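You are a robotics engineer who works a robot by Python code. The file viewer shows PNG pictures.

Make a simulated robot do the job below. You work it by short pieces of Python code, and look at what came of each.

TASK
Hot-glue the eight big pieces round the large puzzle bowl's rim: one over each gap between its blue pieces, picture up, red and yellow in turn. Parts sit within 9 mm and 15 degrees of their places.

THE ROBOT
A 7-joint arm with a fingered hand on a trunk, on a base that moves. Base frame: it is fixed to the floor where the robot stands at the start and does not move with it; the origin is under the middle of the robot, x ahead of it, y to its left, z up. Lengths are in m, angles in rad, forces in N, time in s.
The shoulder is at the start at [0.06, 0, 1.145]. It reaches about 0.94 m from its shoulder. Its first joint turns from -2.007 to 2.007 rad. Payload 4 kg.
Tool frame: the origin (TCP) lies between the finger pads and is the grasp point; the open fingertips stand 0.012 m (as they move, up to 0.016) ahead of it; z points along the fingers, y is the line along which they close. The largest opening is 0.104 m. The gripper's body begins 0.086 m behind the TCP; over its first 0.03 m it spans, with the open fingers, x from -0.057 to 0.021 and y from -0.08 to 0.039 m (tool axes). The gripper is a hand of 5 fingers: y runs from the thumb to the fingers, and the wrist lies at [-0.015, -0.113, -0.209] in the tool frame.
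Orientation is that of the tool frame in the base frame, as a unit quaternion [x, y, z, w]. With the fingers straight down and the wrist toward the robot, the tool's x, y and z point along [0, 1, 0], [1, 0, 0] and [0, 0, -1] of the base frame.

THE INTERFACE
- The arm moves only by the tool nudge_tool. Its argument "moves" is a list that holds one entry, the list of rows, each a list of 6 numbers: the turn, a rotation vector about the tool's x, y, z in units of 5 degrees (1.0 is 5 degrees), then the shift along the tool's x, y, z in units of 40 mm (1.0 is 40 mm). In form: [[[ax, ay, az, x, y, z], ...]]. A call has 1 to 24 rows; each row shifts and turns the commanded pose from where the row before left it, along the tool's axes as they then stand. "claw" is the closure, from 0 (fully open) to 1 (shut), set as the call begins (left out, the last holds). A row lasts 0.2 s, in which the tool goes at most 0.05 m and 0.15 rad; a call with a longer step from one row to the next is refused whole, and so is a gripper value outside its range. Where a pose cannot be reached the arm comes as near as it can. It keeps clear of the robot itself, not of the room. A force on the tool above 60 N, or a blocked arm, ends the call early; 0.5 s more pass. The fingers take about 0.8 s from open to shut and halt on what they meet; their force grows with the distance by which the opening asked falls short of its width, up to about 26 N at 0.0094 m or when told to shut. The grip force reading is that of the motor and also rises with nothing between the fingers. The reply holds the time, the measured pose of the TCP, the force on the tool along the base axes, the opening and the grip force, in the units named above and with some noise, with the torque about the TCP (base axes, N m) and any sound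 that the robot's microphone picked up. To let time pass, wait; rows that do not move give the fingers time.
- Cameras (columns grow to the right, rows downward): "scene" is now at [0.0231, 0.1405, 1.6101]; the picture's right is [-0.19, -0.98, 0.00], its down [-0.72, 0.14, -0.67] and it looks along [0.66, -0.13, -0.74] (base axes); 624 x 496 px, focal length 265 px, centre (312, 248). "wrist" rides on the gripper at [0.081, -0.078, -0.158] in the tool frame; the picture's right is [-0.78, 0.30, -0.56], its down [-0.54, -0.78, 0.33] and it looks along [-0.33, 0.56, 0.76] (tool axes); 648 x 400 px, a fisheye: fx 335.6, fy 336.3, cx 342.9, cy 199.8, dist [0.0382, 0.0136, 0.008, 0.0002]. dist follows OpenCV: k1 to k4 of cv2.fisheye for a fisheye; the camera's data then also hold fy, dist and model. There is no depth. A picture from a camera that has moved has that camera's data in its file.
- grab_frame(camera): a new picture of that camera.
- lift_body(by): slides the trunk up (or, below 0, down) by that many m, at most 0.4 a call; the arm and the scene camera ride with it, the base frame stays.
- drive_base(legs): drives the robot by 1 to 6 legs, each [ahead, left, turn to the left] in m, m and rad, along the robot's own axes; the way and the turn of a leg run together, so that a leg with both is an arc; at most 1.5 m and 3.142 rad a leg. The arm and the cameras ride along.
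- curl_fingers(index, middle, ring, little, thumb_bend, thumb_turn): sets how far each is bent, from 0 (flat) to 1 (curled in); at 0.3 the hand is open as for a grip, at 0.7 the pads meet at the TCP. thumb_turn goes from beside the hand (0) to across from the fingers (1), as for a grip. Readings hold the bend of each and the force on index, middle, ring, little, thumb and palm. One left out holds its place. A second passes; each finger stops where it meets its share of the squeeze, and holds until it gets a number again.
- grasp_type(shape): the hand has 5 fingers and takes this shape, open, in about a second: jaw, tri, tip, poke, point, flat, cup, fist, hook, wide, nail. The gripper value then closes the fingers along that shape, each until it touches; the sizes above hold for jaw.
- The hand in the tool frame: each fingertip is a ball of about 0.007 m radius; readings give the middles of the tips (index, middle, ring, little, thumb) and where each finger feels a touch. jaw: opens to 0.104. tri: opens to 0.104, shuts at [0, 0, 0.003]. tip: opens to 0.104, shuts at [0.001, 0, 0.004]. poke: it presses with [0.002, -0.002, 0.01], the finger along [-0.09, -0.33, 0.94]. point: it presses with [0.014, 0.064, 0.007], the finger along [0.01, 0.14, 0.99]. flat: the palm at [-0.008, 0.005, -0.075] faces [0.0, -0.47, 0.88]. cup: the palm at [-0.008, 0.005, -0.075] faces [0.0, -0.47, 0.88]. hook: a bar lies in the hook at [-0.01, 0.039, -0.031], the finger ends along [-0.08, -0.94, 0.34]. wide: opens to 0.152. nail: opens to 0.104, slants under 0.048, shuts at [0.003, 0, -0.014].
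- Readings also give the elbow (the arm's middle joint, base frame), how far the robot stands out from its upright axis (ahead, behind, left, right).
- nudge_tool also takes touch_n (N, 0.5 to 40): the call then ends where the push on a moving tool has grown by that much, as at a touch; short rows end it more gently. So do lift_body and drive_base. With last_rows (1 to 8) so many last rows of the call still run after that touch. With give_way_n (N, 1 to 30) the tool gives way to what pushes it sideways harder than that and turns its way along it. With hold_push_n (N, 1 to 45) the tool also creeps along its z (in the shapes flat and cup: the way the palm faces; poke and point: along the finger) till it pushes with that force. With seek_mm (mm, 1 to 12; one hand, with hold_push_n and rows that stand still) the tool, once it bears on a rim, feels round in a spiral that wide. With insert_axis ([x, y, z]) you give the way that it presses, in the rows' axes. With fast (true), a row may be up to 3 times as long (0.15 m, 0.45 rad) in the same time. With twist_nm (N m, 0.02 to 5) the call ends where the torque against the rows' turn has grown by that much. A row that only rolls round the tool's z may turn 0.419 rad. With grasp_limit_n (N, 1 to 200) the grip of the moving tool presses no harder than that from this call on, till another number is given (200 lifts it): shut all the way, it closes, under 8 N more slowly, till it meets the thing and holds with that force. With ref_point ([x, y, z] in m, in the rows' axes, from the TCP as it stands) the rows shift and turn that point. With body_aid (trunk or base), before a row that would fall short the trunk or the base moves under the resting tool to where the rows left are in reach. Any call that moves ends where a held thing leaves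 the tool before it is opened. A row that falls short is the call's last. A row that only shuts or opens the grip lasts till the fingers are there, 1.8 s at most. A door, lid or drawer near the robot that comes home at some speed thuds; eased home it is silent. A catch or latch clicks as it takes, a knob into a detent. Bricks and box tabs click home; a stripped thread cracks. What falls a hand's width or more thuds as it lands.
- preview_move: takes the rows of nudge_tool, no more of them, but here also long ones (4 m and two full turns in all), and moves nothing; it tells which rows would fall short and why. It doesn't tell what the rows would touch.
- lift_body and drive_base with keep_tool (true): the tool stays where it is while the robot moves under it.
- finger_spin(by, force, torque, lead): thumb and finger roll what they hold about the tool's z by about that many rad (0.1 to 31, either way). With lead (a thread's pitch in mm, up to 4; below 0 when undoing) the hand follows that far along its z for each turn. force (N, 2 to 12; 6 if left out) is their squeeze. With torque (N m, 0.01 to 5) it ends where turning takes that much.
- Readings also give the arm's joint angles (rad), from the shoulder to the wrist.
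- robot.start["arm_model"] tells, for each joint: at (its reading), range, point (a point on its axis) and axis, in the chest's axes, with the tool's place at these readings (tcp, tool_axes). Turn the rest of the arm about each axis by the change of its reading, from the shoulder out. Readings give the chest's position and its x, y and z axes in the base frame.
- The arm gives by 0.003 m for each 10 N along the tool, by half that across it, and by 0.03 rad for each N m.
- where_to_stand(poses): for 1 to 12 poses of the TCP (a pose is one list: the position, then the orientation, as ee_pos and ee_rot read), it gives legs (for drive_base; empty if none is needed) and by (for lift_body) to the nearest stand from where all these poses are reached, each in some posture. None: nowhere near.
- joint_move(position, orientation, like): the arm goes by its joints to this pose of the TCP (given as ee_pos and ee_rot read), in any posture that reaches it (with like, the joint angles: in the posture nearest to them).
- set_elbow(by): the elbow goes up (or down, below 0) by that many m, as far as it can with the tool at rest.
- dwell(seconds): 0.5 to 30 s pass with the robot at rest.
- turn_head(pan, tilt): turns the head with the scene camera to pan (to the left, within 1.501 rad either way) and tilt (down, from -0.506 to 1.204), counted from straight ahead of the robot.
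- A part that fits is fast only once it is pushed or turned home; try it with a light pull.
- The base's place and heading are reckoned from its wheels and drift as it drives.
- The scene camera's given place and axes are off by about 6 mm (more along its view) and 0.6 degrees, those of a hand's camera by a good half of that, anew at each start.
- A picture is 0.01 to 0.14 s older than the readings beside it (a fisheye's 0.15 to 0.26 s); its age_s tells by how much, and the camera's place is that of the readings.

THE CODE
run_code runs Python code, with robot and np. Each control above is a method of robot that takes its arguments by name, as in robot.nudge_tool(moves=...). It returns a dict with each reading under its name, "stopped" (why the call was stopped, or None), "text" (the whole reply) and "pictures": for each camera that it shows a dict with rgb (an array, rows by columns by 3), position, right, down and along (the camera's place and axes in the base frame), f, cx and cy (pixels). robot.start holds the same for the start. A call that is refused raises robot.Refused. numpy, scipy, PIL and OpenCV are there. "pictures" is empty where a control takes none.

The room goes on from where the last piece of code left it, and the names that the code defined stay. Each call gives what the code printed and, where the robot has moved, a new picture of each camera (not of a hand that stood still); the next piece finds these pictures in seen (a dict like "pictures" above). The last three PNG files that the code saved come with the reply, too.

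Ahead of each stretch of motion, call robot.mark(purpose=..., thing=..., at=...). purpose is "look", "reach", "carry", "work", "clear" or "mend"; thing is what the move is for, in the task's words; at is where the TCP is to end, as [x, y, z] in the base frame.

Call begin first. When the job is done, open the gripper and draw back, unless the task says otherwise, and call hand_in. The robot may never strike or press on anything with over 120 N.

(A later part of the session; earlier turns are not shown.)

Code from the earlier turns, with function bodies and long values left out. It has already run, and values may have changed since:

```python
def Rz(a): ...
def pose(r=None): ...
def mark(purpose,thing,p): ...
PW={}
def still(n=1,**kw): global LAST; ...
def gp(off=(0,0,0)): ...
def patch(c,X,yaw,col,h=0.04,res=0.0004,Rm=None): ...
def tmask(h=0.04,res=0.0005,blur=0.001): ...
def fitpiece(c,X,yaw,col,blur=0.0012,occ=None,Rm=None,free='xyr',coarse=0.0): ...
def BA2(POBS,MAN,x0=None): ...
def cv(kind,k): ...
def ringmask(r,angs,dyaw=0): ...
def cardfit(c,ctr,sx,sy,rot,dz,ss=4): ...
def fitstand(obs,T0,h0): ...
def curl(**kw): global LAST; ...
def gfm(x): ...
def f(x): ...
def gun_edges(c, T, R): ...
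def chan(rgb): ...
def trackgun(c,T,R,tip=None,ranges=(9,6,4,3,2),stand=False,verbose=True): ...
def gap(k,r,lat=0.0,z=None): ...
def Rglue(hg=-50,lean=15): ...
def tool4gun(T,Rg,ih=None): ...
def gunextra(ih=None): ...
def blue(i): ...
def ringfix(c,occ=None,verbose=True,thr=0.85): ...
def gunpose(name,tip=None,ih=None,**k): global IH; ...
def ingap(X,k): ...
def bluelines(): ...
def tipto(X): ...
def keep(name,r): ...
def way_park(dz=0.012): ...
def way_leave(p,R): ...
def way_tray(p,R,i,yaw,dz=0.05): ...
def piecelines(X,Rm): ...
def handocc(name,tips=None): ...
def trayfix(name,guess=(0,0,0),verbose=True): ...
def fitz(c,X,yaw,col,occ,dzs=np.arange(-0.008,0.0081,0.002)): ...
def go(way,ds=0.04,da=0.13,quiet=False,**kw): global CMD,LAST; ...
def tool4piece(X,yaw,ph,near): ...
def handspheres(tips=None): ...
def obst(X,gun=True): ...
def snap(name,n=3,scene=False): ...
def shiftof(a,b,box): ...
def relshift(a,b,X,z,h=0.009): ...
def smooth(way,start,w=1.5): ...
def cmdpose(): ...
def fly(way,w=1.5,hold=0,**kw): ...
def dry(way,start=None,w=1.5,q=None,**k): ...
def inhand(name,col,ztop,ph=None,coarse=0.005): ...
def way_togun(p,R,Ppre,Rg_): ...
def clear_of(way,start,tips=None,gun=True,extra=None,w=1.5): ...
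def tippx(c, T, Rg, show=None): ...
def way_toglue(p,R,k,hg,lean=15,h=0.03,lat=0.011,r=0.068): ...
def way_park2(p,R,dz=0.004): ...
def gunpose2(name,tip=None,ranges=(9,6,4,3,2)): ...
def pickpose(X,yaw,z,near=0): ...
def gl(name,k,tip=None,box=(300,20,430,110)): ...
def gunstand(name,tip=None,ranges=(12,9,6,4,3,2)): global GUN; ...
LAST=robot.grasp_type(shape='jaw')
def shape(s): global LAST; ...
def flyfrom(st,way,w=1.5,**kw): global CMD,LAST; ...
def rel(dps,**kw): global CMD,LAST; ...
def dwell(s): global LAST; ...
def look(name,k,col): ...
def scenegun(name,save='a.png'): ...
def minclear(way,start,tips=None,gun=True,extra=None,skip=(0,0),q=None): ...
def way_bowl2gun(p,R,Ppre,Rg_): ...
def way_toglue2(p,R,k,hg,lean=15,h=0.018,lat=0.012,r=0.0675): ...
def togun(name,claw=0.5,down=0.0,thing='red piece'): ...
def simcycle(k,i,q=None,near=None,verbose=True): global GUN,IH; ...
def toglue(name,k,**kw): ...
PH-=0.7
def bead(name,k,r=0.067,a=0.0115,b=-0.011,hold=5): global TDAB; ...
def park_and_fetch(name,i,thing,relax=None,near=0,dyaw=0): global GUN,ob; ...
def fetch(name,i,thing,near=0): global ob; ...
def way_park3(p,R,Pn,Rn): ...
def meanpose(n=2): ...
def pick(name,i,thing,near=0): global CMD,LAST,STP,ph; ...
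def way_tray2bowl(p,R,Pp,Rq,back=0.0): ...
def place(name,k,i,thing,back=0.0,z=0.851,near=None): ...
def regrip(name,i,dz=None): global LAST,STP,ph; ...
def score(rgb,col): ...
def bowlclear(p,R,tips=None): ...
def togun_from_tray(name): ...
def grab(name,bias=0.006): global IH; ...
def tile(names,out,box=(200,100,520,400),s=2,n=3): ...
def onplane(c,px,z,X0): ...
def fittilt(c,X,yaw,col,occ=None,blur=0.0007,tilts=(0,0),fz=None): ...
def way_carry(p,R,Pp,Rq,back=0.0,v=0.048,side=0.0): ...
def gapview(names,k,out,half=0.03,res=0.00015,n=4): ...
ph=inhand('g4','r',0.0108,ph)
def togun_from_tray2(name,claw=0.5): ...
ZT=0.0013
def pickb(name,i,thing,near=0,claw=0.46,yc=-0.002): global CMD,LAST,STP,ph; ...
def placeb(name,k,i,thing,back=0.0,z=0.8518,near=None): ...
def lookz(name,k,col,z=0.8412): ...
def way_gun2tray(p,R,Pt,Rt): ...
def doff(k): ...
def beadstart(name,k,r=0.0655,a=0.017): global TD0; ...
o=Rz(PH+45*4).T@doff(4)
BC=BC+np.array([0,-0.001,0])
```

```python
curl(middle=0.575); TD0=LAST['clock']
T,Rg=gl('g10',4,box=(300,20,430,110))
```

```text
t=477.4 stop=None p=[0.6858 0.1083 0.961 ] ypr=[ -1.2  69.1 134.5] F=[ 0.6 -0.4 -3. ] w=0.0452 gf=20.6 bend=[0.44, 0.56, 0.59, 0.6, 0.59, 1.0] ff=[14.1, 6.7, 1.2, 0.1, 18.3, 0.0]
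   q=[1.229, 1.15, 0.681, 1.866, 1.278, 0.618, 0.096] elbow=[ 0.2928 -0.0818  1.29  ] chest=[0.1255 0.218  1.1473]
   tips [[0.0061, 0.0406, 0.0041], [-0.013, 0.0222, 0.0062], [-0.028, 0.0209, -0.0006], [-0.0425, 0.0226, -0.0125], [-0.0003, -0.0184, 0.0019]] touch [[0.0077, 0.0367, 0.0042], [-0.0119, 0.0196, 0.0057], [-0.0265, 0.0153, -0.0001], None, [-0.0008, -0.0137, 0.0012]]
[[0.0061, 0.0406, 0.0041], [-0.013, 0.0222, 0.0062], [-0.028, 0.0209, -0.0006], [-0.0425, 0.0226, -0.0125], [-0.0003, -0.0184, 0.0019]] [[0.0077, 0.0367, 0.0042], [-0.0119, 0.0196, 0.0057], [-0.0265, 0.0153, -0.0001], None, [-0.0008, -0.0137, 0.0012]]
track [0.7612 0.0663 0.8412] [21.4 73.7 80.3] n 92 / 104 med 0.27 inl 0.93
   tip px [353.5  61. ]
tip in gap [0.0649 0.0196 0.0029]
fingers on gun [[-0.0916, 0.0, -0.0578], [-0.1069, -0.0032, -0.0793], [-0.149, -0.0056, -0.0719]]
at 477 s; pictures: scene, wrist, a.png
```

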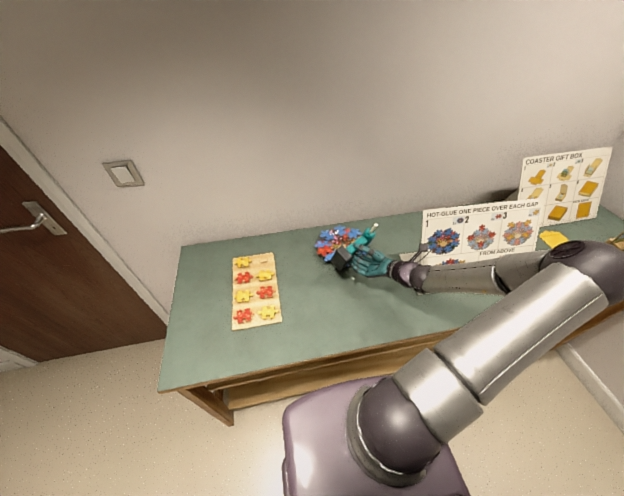

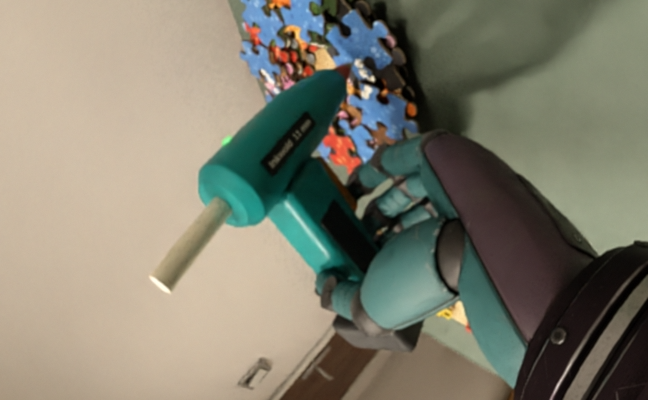

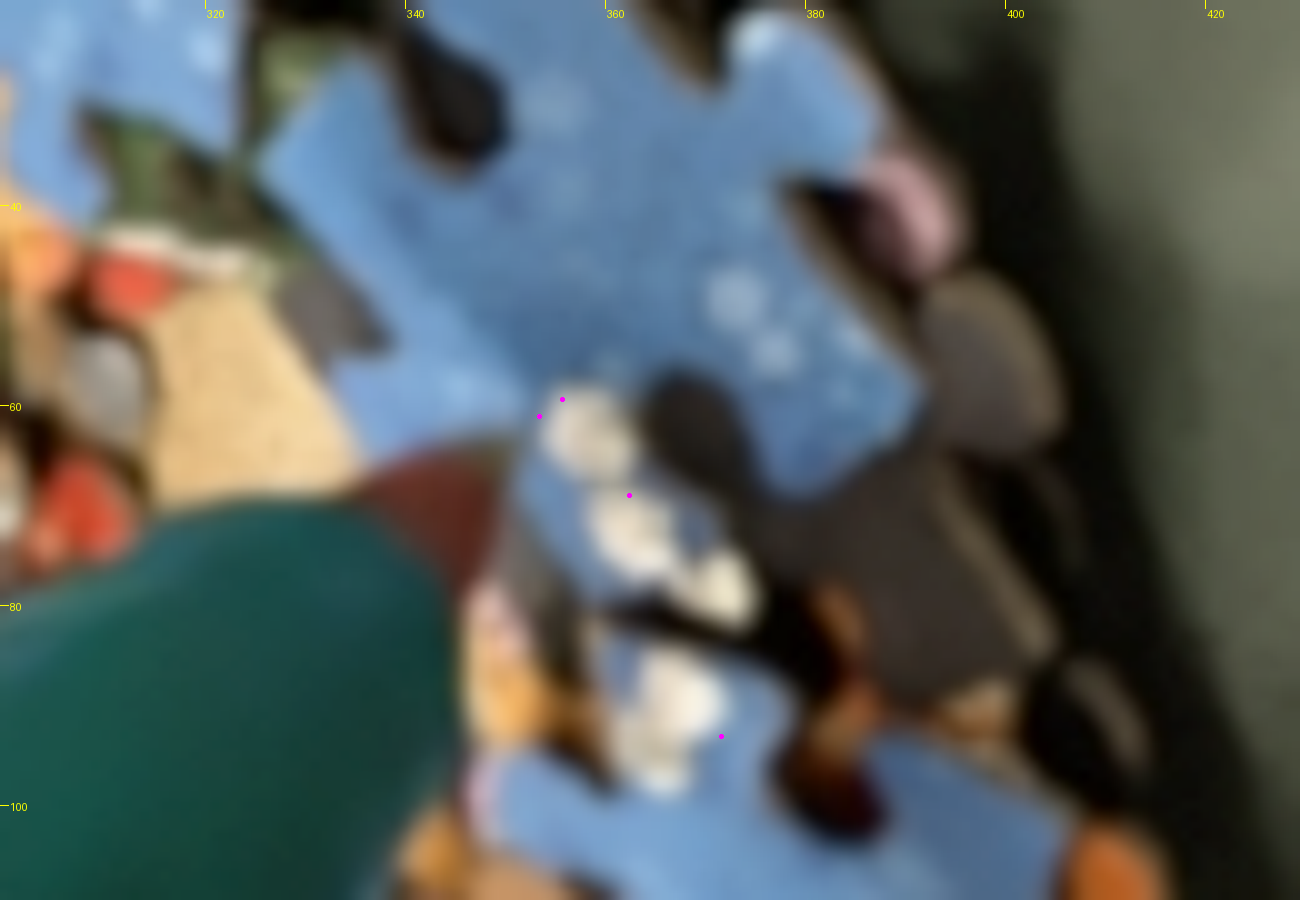

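```python
pts=[gap(4,0.0695,0.013,BC[2]+0.007),gap(4,0.0705,0.007,BC[2]+0.007),gap(4,0.0705,0.0005,BC[2]+0.007),gap(4,0.0705,-0.006,BC[2]+0.007),gap(4,0.070,-0.012,BC[2]+0.007),gap(4,0.0695,-0.0165,BC[2]+0.007)]
dps=np.diff(np.array([T]+pts),axis=0)
mark('work','glue',pose()[0]+dps.sum(0))
rel(list(dps)); TDAB=LAST['clock']-0.3
rel([[0,0,0.006]],grasp_limit_n=14.5)
T,Rg=gl('g11',4,box=(300,10,430,100))
```

```text
t=479.1 stop=None p=[0.6715 0.1428 0.9656] ypr=[ -1.2  69.1 134.5] F=[-1.6  0.5 -3.3] w=0.0449 gf=19.9 bend=[0.44, 0.56, 0.59, 0.6, 0.59, 1.0] ff=[13.8, 6.2, 1.0, 0.5, 17.4, 0.0]
   q=[1.251, 1.148, 0.735, 1.976, 1.403, 0.552, -0.052] elbow=[ 0.2843 -0.0837  1.2908] chest=[0.1258 0.2192 1.1472]
t=479.9 stop=None p=[0.6731 0.1443 0.9709] ypr=[ -1.2  69.1 134.5] F=[ 0.3  0.3 -3.9] w=0.0478 gf=13.9 bend=[0.41, 0.55, 0.58, 0.6, 0.59, 1.0] ff=[10.6, 2.4, 2.4, 0.3, 12.1, 0.1]
   q=[1.253, 1.131, 0.742, 1.983, 1.403, 0.552, -0.038] elbow=[ 0.2835 -0.0814  1.2932] chest=[0.1258 0.2192 1.1472]
[[0.0072, 0.0449, 0.0048], [-0.0136, 0.0263, 0.0059], [-0.0275, 0.0224, 0.0009], [-0.0425, 0.0226, -0.0125], [-0.0004, -0.0176, 0.0024]] [[0.007, 0.04, 0.0033], [-0.012, 0.0193, 0.0056], [-0.0269, 0.0172, 0.0008], [-0.0469, 0.0217, -0.0103], [-0.0015, -0.0135, 0.002]]
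track [0.7457 0.1004 0.8502] [20.6 74.7 78.7] n 90 / 104 med 0.26 inl 0.96
   tip px [354.9  60. ]
tip in gap [ 0.0707 -0.0174  0.012 ]
fingers on gun [[-0.0874, 0.002, -0.0564], [-0.1027, -0.0025, -0.0794], [-0.148, -0.005, -0.0722]]
at 480 s; pictures: scene, wrist, a.png
```

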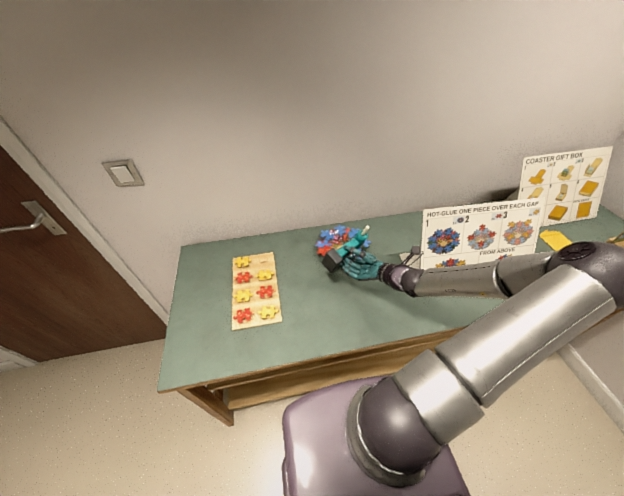

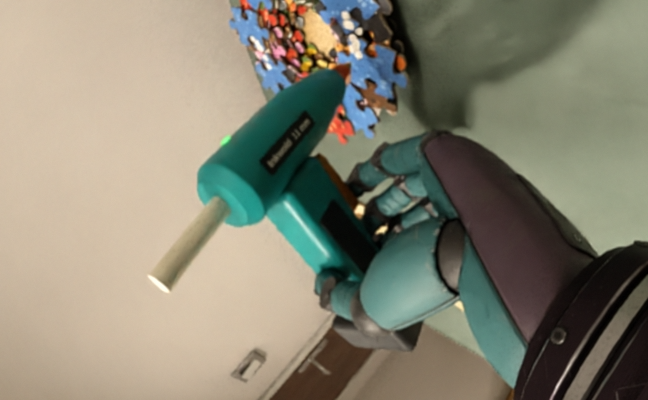

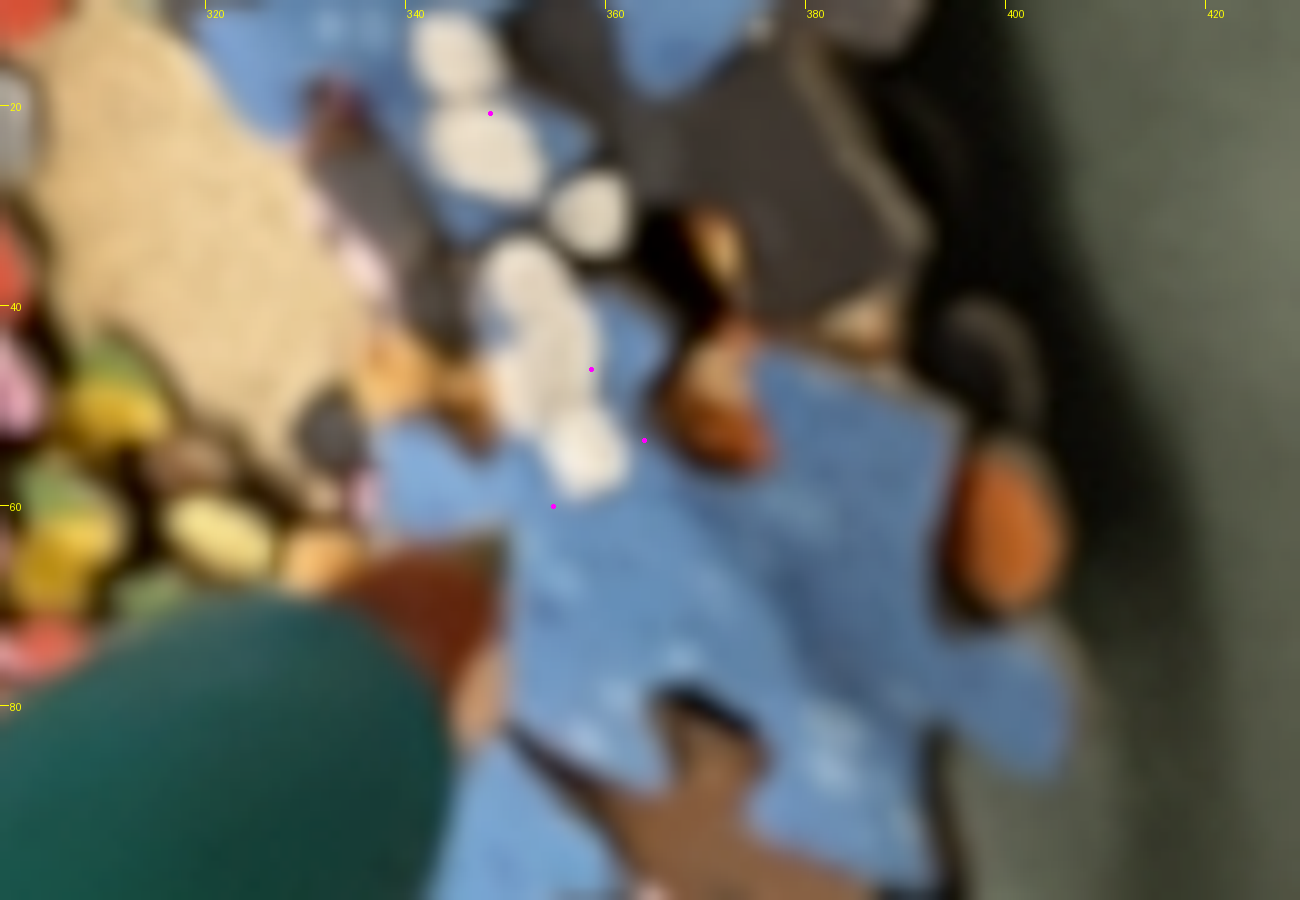

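```python
ok=park_and_fetch('g12',5,'red piece'); print(ok)
```

```text
t=482.4 stop=None p=[0.4958 0.1422 0.8725] ypr=[ 4.2 -7.4 76.8] F=[ 0.2  1.1 -3. ] w=0.0504 gf=11.4 bend=[0.38, 0.54, 0.57, 0.6, 0.59, 1.0] ff=[7.1, 1.7, 2.6, 0.3, 11.4, 0.1]
   q=[1.531, 1.491, 0.621, 1.78, 0.572, 1.007, -1.358] elbow=[ 0.2002 -0.1296  1.1727] chest=[0.124  0.2182 1.146 ]
   err mm [-1.3 -0.3  0.7] deg [0.39 0.15 0.01]
   rows 10 fast took 2.5
track [0.6293 0.1519 0.9369] [3.5 2.1 2.9] n 93 / 104 med 0.26 inl 0.97
   tip px [357.1  60.7]
base corners z [0.8021 0.8046 0.7989 0.8014]
t=486.9 stop=None p=[0.6692 0.425  0.8503] ypr=[-3.3  0.2 -0. ] F=[-0.7 -0.9  0.4] w=0.0949 gf=0.0 bend=[0.31, 0.3, 0.3, 0.3, 0.35, 0.97] ff=[0.0, 0.1, 0.1, 0.0, 0.0, 0.1]
   q=[-0.668, 0.878, -0.223, 1.833, 1.105, -0.211, -0.52] elbow=[0.3953 0.3868 1.3738] chest=[0.1267 0.2208 1.1483]
   err mm [-0.5  3.5  0.3] deg [-0.02  0.16  0.11]
   rows 14 fast took 4.5
t=487.8 stop=None p=[0.6691 0.425  0.8503] ypr=[-3.3  0.2  0.1] F=[-0.4 -1.6  0.4] w=0.0949 gf=0.1 bend=[0.31, 0.3, 0.92, 0.93, 0.35, 0.97] ff=[0.0, 0.0, 0.0, 0.0, 0.0, 0.0]
   q=[-0.668, 0.878, -0.223, 1.833, 1.105, -0.211, -0.52] elbow=[0.3953 0.3868 1.3738] chest=[0.1266 0.2209 1.1483]
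{0: ([3.9, -1.3], np.float64(-0.0), np.float64(0.9)), 2: ([4.5, -1.3], np.float64(0.4), np.float64(0.86)), 3: ([3.3, -1.6], np.float64(0.5), np.float64(0.89)), 4: ([1.2, -0.6], np.float64(-0.1), np.float64(0.88)), 5: ([2.8, -2.2], np.float64(-0.4), np.float64(0.9))} offset [ 1.4526 -0.9058  2.2684] rms 0.87
age 9.0
True
at 488 s; pictures: scene, wrist
```

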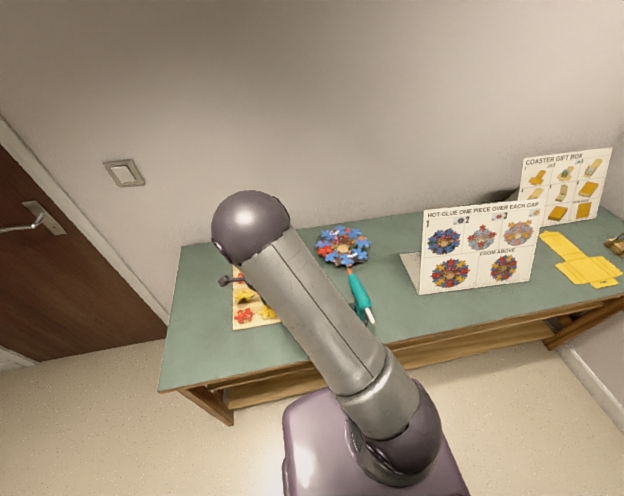

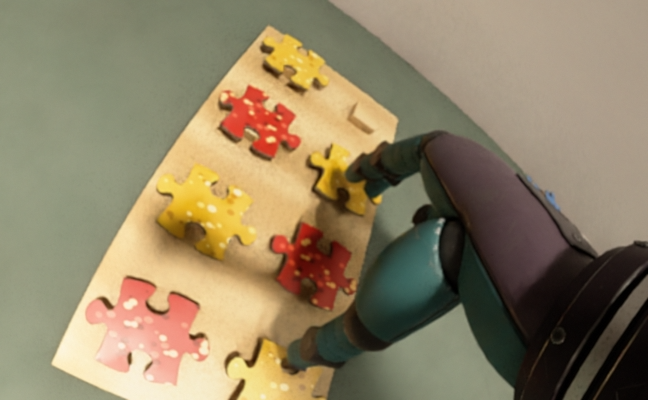

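```python
ok=pickb('g13',5,'red piece'); print(ok)
tile(['g13'],'a.png',s=3)
```

```text
t=489.1 stop=None p=[0.6702 0.4184 0.8207] ypr=[-3.9  0.2 -0. ] F=[-0.5 -0.2  0.1] w=0.056 gf=0.0 bend=[0.48, 0.48, 0.95, 0.96, 0.5, 1.0] ff=[0.0, 0.0, 0.1, 0.0, 0.0, 0.0]
   q=[-0.588, 0.946, -0.134, 1.81, 0.995, -0.284, -0.44] elbow=[0.4221 0.3782 1.3544] chest=[0.1267 0.2208 1.1483]
   err mm [-0.3 -1.5  0.4] deg [-0.02  0.16 -0.09]
   err avg [-0.8 -2.1 -0.3] [[0.0086, 0.0366, 0.0041], [-0.0102, 0.0356, 0.0044], [-0.0249, -0.0081, -0.055], [-0.0353, -0.0081, -0.062], [-0.0004, -0.0349, 0.003]] None
t=490.4 stop=None p=[0.6702 0.4184 0.8207] ypr=[-3.9  0.2 -0. ] F=[0.1 0.2 1.2] w=0.0398 gf=6.7 bend=[0.55, 0.54, 0.97, 0.98, 0.54, 1.0] ff=[2.4, 2.9, 0.0, 0.1, 5.9, 0.0]
   q=[-0.588, 0.946, -0.134, 1.81, 0.995, -0.284, -0.44] elbow=[0.4221 0.3782 1.3544] chest=[0.1268 0.2208 1.1483]
[[0.0081, 0.0267, 0.0044], [-0.0089, 0.0273, 0.004], [-0.0246, -0.0073, -0.058], [-0.0361, -0.0072, -0.0651], [0.0, -0.0277, 0.0022]] [[0.0092, 0.0208, 0.004], [-0.0074, 0.0224, 0.0037], None, None, [-0.0001, -0.0243, 0.0026]]
in hand [ 0.0022 -0.003   0.0013] -2.6 0.88 0.56
z 0.8199319471239477 age 11.599999999999966
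True
at 490 s; pictures: scene, wrist, a.png
```

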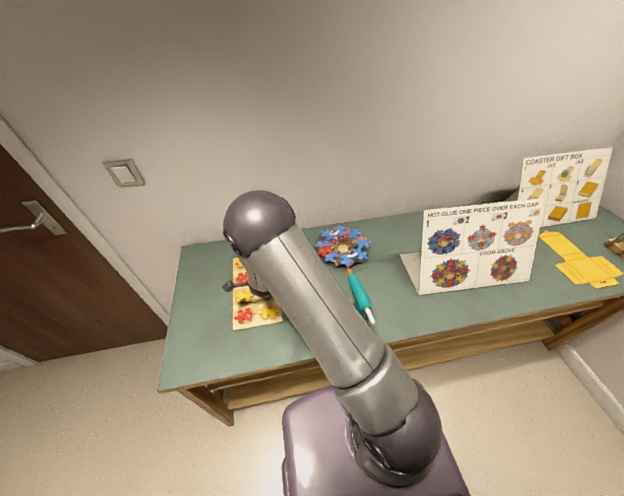

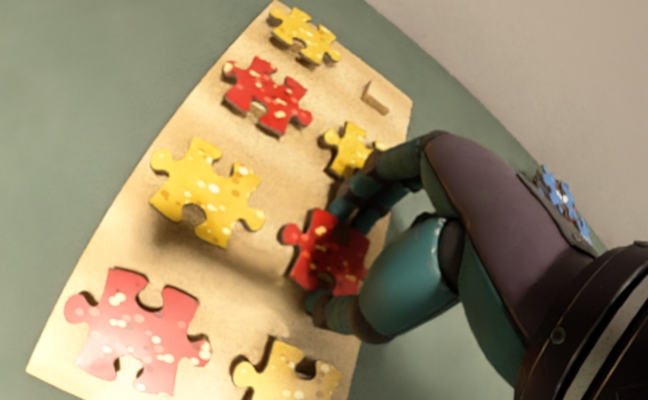

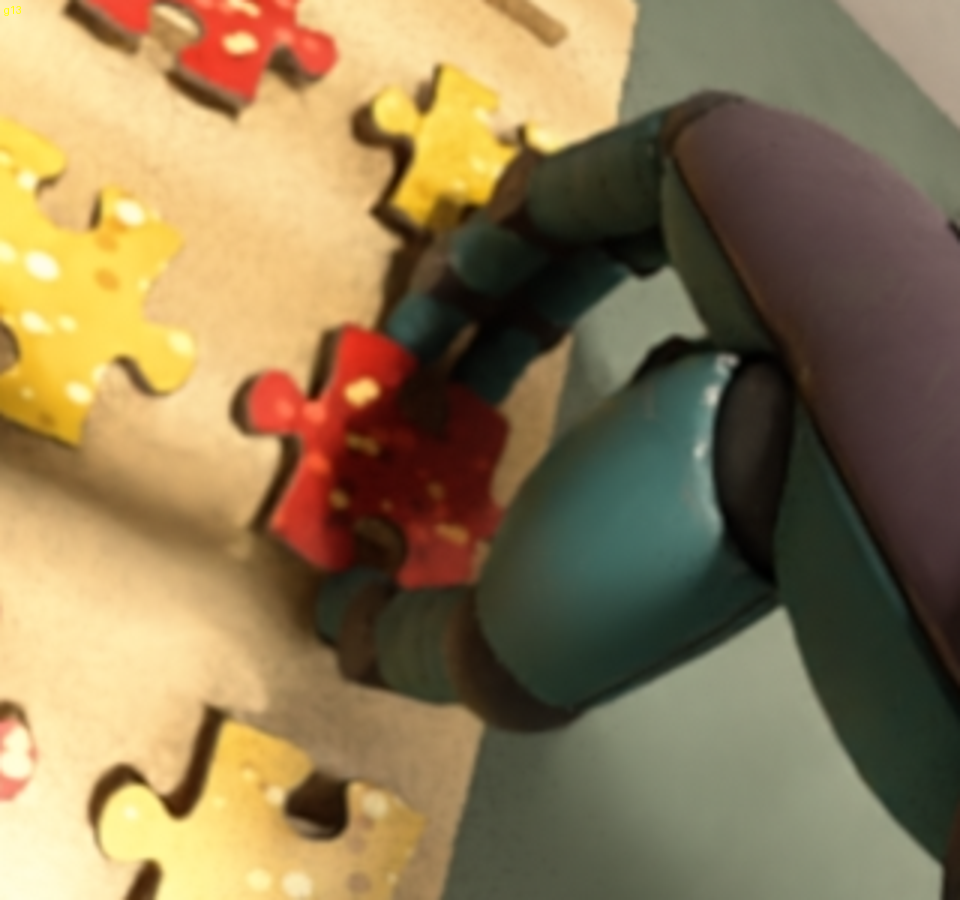

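```python
ph=(np.array([0.0015,-0.0023,ZT]),ph[1])
r=placeb('g14',4,5,'red piece')
```

```text
rows 10 {'table': (39, 9), 'tray': (33, 2), 'bowl': (-6, 9), 'gun': (50, 4)} ik 0.0002 dq [0.9 0.3 0.7 0.6 3.  0.8 2.4] q [-0.09  1.02 -0.23  1.46  2.38 -0.65 -1.2 ]
t=492.9 stop=None p=[0.7396 0.076  0.8514] ypr=[-77.   -0.1   0.2] F=[ 0.3 -0.1  0.1] w=0.0393 gf=7.9 bend=[0.56, 0.55, 1.0, 1.0, 0.55, 1.0] ff=[3.1, 3.0, 0.0, 0.0, 6.6, 0.0]
   q=[-0.04, 1.009, -0.157, 1.468, 2.29, -0.672, -1.145] elbow=[0.4813 0.233  1.3343] chest=[0.1253 0.2201 1.1479]
   err mm [ 1.5 -1.9 -0.4] rows 10 took 2.5
[[0.009, 0.0253, 0.0037], [-0.0093, 0.0274, 0.004], [-0.0247, -0.0031, -0.0659], [-0.0377, -0.006, -0.0703], [-0.0001, -0.029, 0.0041]] [[0.0091, 0.0199, 0.0036], [-0.0081, 0.0221, 0.0032], None, None, [-0.0001, -0.0255, 0.0032]]
ring offsets [[0.0, -1.2, 0.8, -0.5, 0.9], [1.0, -1.1, -0.1, -0.3, 0.9], [6.0, -0.3, 2.1, 0.1, 1.0], [7.0, -1.0, 1.6, -0.2, 0.9]]
piece in gap [0.0806 0.0011] 0.1 [0.82 0.57] uv err [ 0.0021 -0.0006]
z 0.8517051967273719 age 14.099999999999966
at 493 s; pictures: scene, wrist, a.png
```

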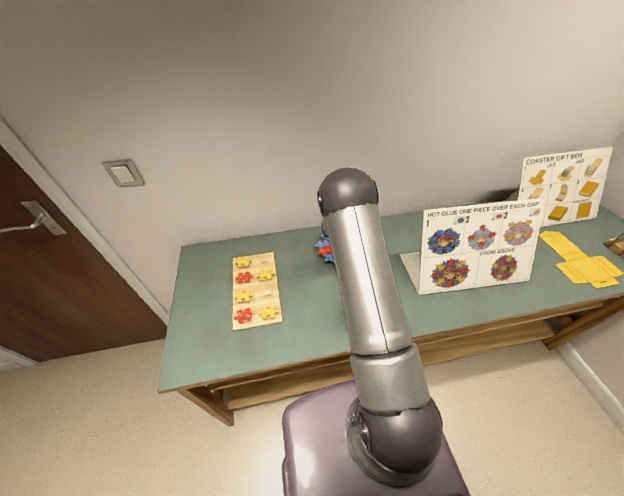

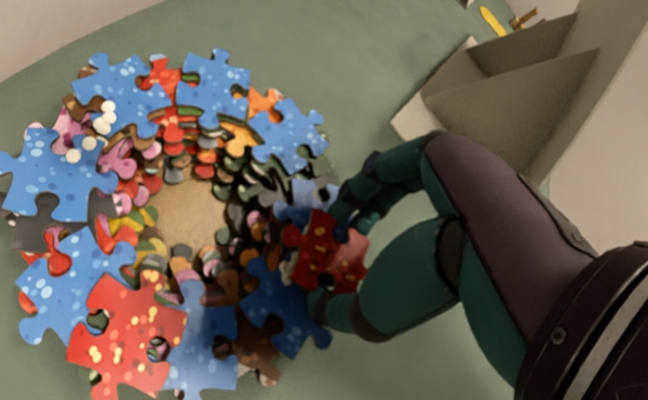

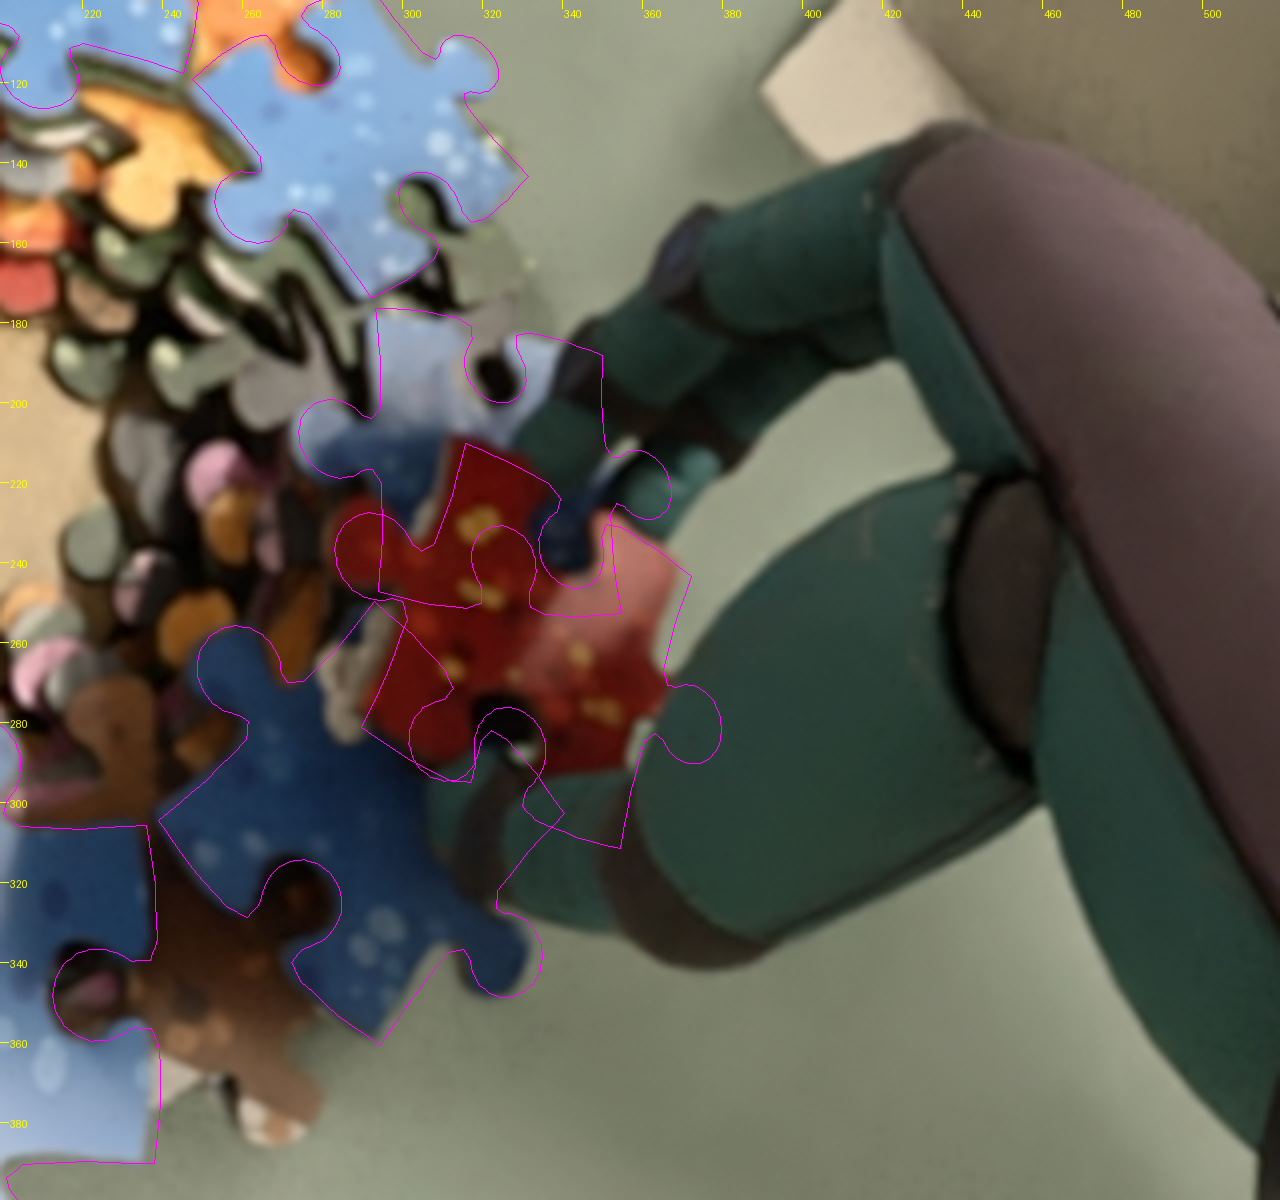

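```python
mark('work','red piece',pose()[0])
still(1,claw=0.53,grasp_limit_n=200); print('age',LAST['clock']-TDAB,LAST['fingertips'])
r=lookz('g15',4,'r')
```

```text
t=494.4 stop=None p=[0.7399 0.0761 0.8516] ypr=[-77.   -0.1   0.3] F=[0.4 0.5 0.4] w=0.0491 gf=0.0 bend=[0.51, 0.51, 0.96, 0.97, 0.51, 1.0] ff=[0.1, 0.1, 0.0, 0.0, 0.1, 0.0]
   q=[-0.042, 1.009, -0.157, 1.468, 2.288, -0.672, -1.143] elbow=[0.4804 0.2315 1.3362] chest=[0.1253 0.2201 1.1478]
age 15.599999999999966 [[0.0089, 0.0312, 0.0042], [-0.0088, 0.0325, 0.0038], [-0.0257, -0.007, -0.0555], [-0.0364, -0.0077, -0.0632], [0.0003, -0.0324, 0.0038]]
ring offsets [[0.0, 0.6, -0.2, -0.5, 0.9], [1.0, 0.7, -0.2, -0.5, 0.9], [6.0, 0.4, 0.2, -0.0, 1.0], [7.0, 0.5, -0.1, -0.3, 0.9]]
piece in gap [0.0805 0.0015] -0.1 [0.79 0.69] uv err [ 0.0023 -0.0009]
at 494 s; pictures: scene, wrist, a.png
```

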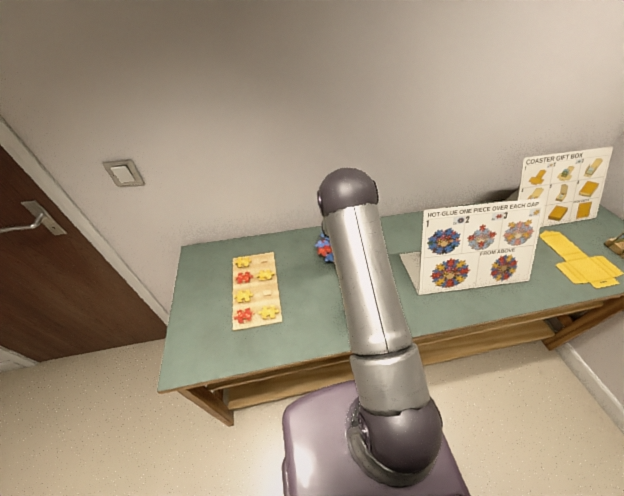

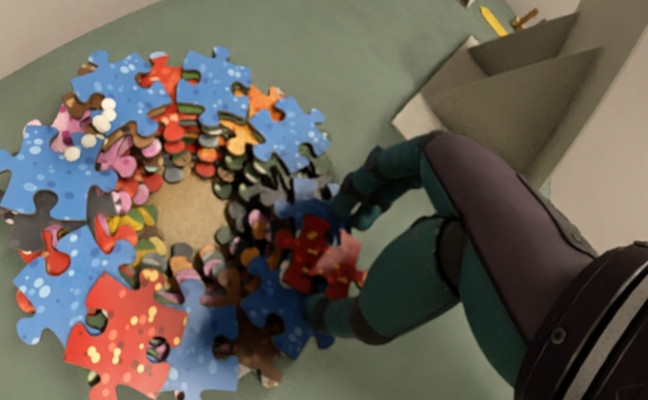

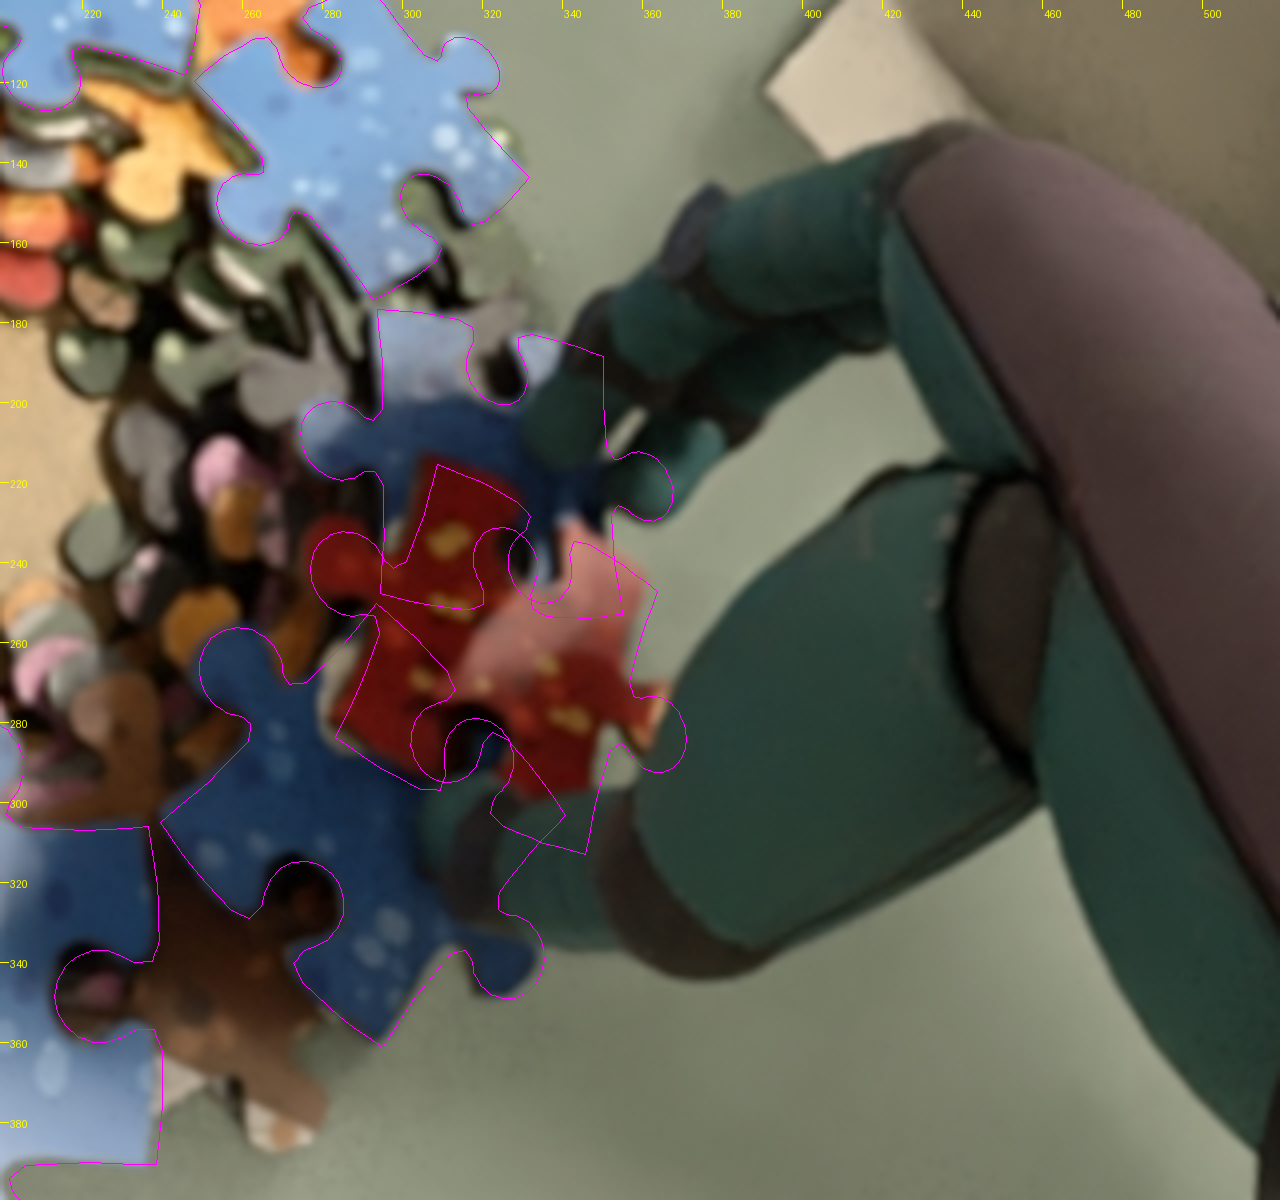

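```python
rel([[0,0,-0.0003]]*3,claw=1,grasp_limit_n=7.5); print('age',LAST['clock']-TDAB,LAST['fingertips'],LAST.get('touch'))
r=lookz('g16',4,'r'); print(PW['g16'][0])
```

```text
t=496.7 stop=None p=[0.7398 0.0762 0.8514] ypr=[-77.1  -0.1   0.2] F=[ 0.6 -0.8  2.5] w=0.0296 gf=7.4 bend=[0.61, 0.58, 1.0, 1.0, 0.57, 1.0] ff=[3.3, 5.9, 0.1, 0.1, 7.6, 0.0]
   q=[-0.044, 1.009, -0.159, 1.466, 2.288, -0.674, -1.141] elbow=[0.4804 0.2315 1.3362] chest=[0.1252 0.2201 1.1479]
age 17.899999999999977 [[0.0085, 0.0188, 0.0037], [-0.0095, 0.0208, 0.0039], [-0.0252, -0.0054, -0.0642], [-0.0363, -0.0078, -0.0696], [-0.0002, -0.0258, 0.0029]] [[0.0127, 0.0193, 0.0104], [-0.0058, 0.0196, 0.0117], None, None, [-0.0063, -0.0268, 0.011]]
ring offsets [[0.0, 0.6, -1.3, -1.7, 0.9], [1.0, 1.8, -1.0, -1.5, 0.9], [6.0, -0.9, 0.9, -1.1, 1.0], [7.0, -0.5, -0.6, -1.4, 0.9]]
piece in gap [ 0.0801 -0.0004] -1.2 [0.81 0.57] uv err [0.0022 0.0011]
[0.7398 0.076  0.8517]
at 497 s; pictures: scene, wrist, a.png
```

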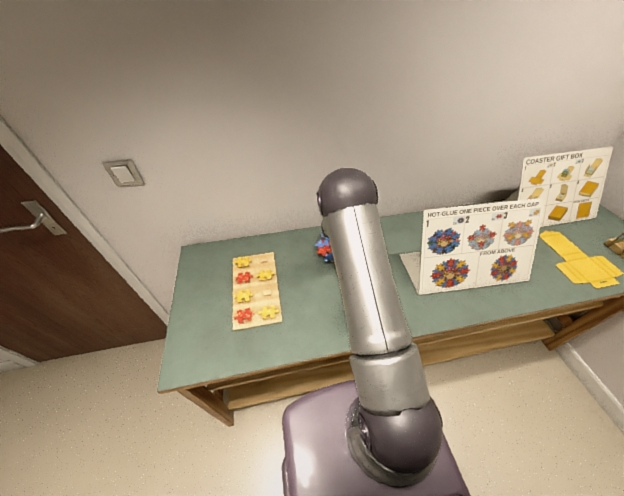

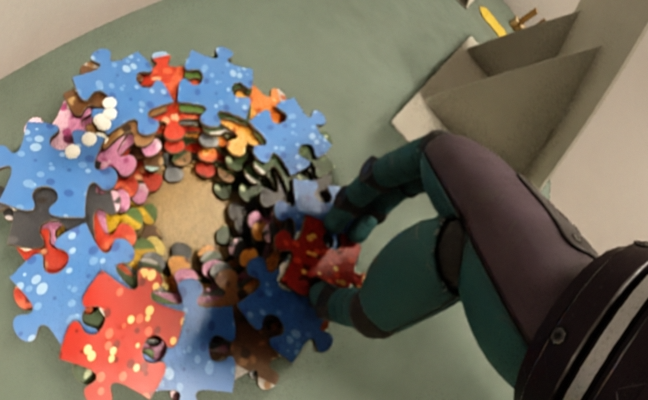

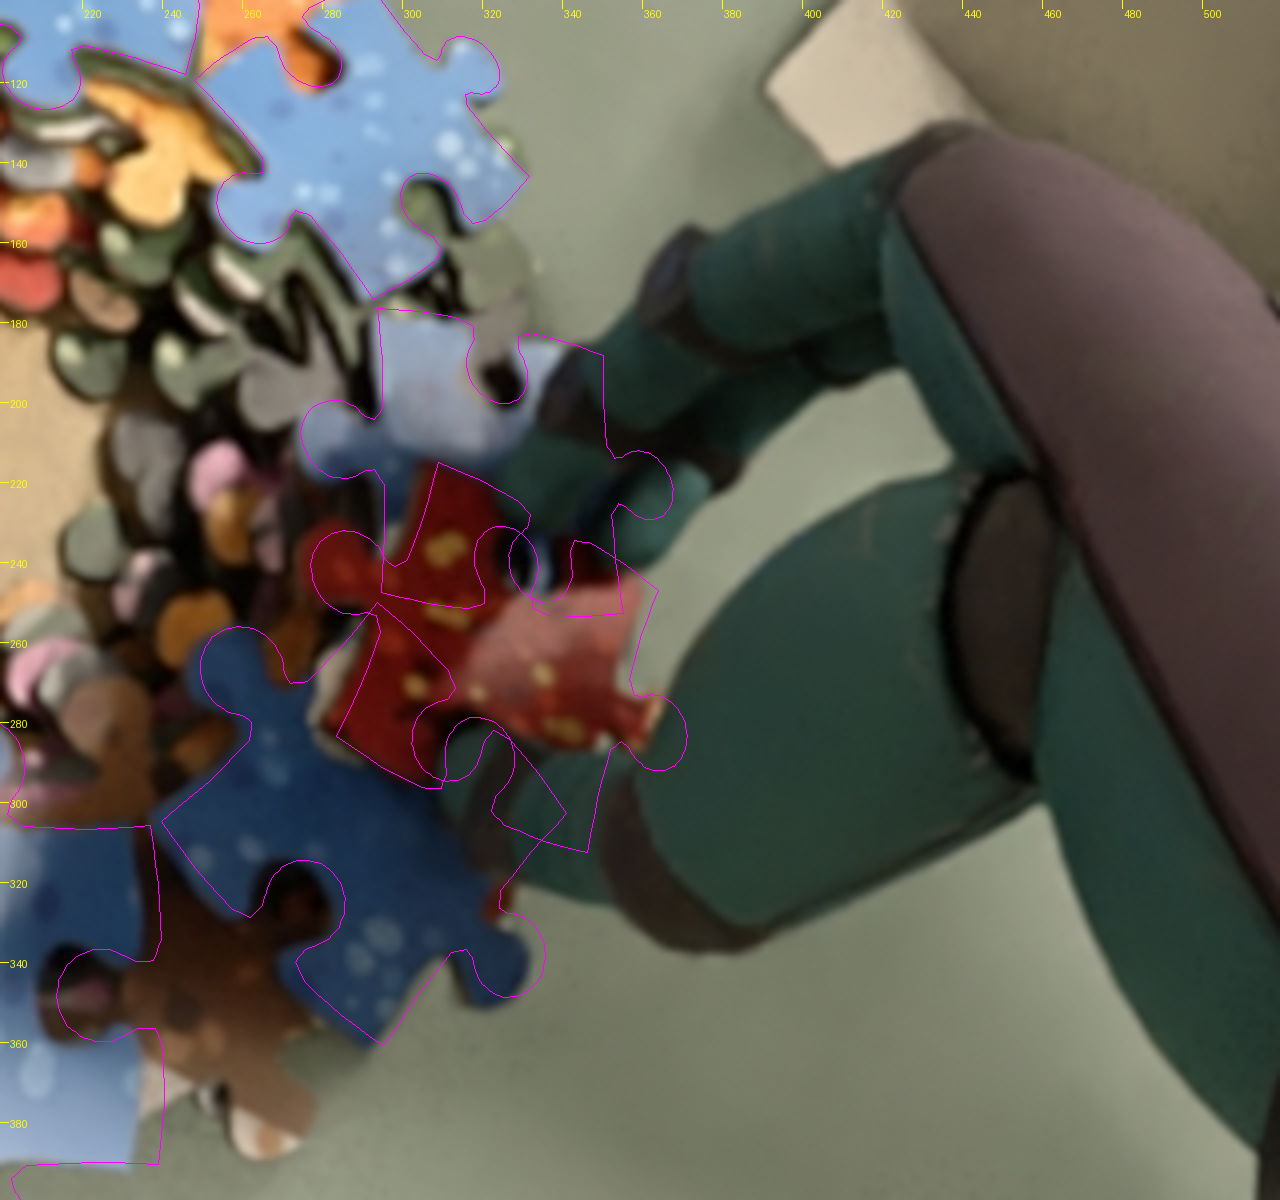

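```python
rel([[0,0,-0.0009]]); print('age',LAST['clock']-TDAB)
dwell(25); print(LAST['fingertips'],LAST.get('touch'))
r=lookz('g17',4,'r'); print(PW['g17'][0])
```

```text
t=497.0 stop=None p=[0.7399 0.0763 0.8514] ypr=[-77.1  -0.1   0.3] F=[ 0.3 -1.3  4.4] w=0.0298 gf=7.8 bend=[0.61, 0.58, 1.0, 1.0, 0.57, 1.0] ff=[3.3, 6.4, 0.0, 0.1, 7.4, 0.0]
   q=[-0.044, 1.011, -0.157, 1.466, 2.288, -0.674, -1.14] elbow=[0.4806 0.231  1.3371] chest=[0.1249 0.22   1.1479]
age 18.19999999999999
t=522.0 stop=None p=[0.7399 0.0763 0.8514] ypr=[-77.1  -0.1   0.2] F=[-1.  -0.9  3.1] w=0.0298 gf=7.5 bend=[0.61, 0.58, 1.0, 1.0, 0.57, 1.0] ff=[3.3, 6.3, 0.0, 0.0, 7.5, 0.1]
   q=[-0.044, 1.011, -0.157, 1.466, 2.288, -0.675, -1.141] elbow=[0.4806 0.231  1.3371] chest=[0.1249 0.22   1.1479]
[[0.0085, 0.0188, 0.0037], [-0.0095, 0.0208, 0.0039], [-0.0249, -0.0048, -0.0648], [-0.0373, -0.0049, -0.0703], [-0.0002, -0.0258, 0.0029]] [[0.0125, 0.0194, 0.011], [-0.0075, 0.0204, 0.011], None, None, [-0.0058, -0.0266, 0.0115]]
ring offsets [[0.0, -0.7, -1.1, -1.6, 0.9], [1.0, 0.3, -0.7, -1.4, 0.9], [6.0, -2.5, 0.7, -1.0, 0.9], [7.0, -1.8, -0.6, -1.4, 0.9]]
piece in gap [ 0.0817 -0.001 ] -1.1 [0.79 0.58] uv err [0.0005 0.0011]
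[0.7384 0.0763 0.8521]
at 522 s; pictures: scene, wrist, a.png
```

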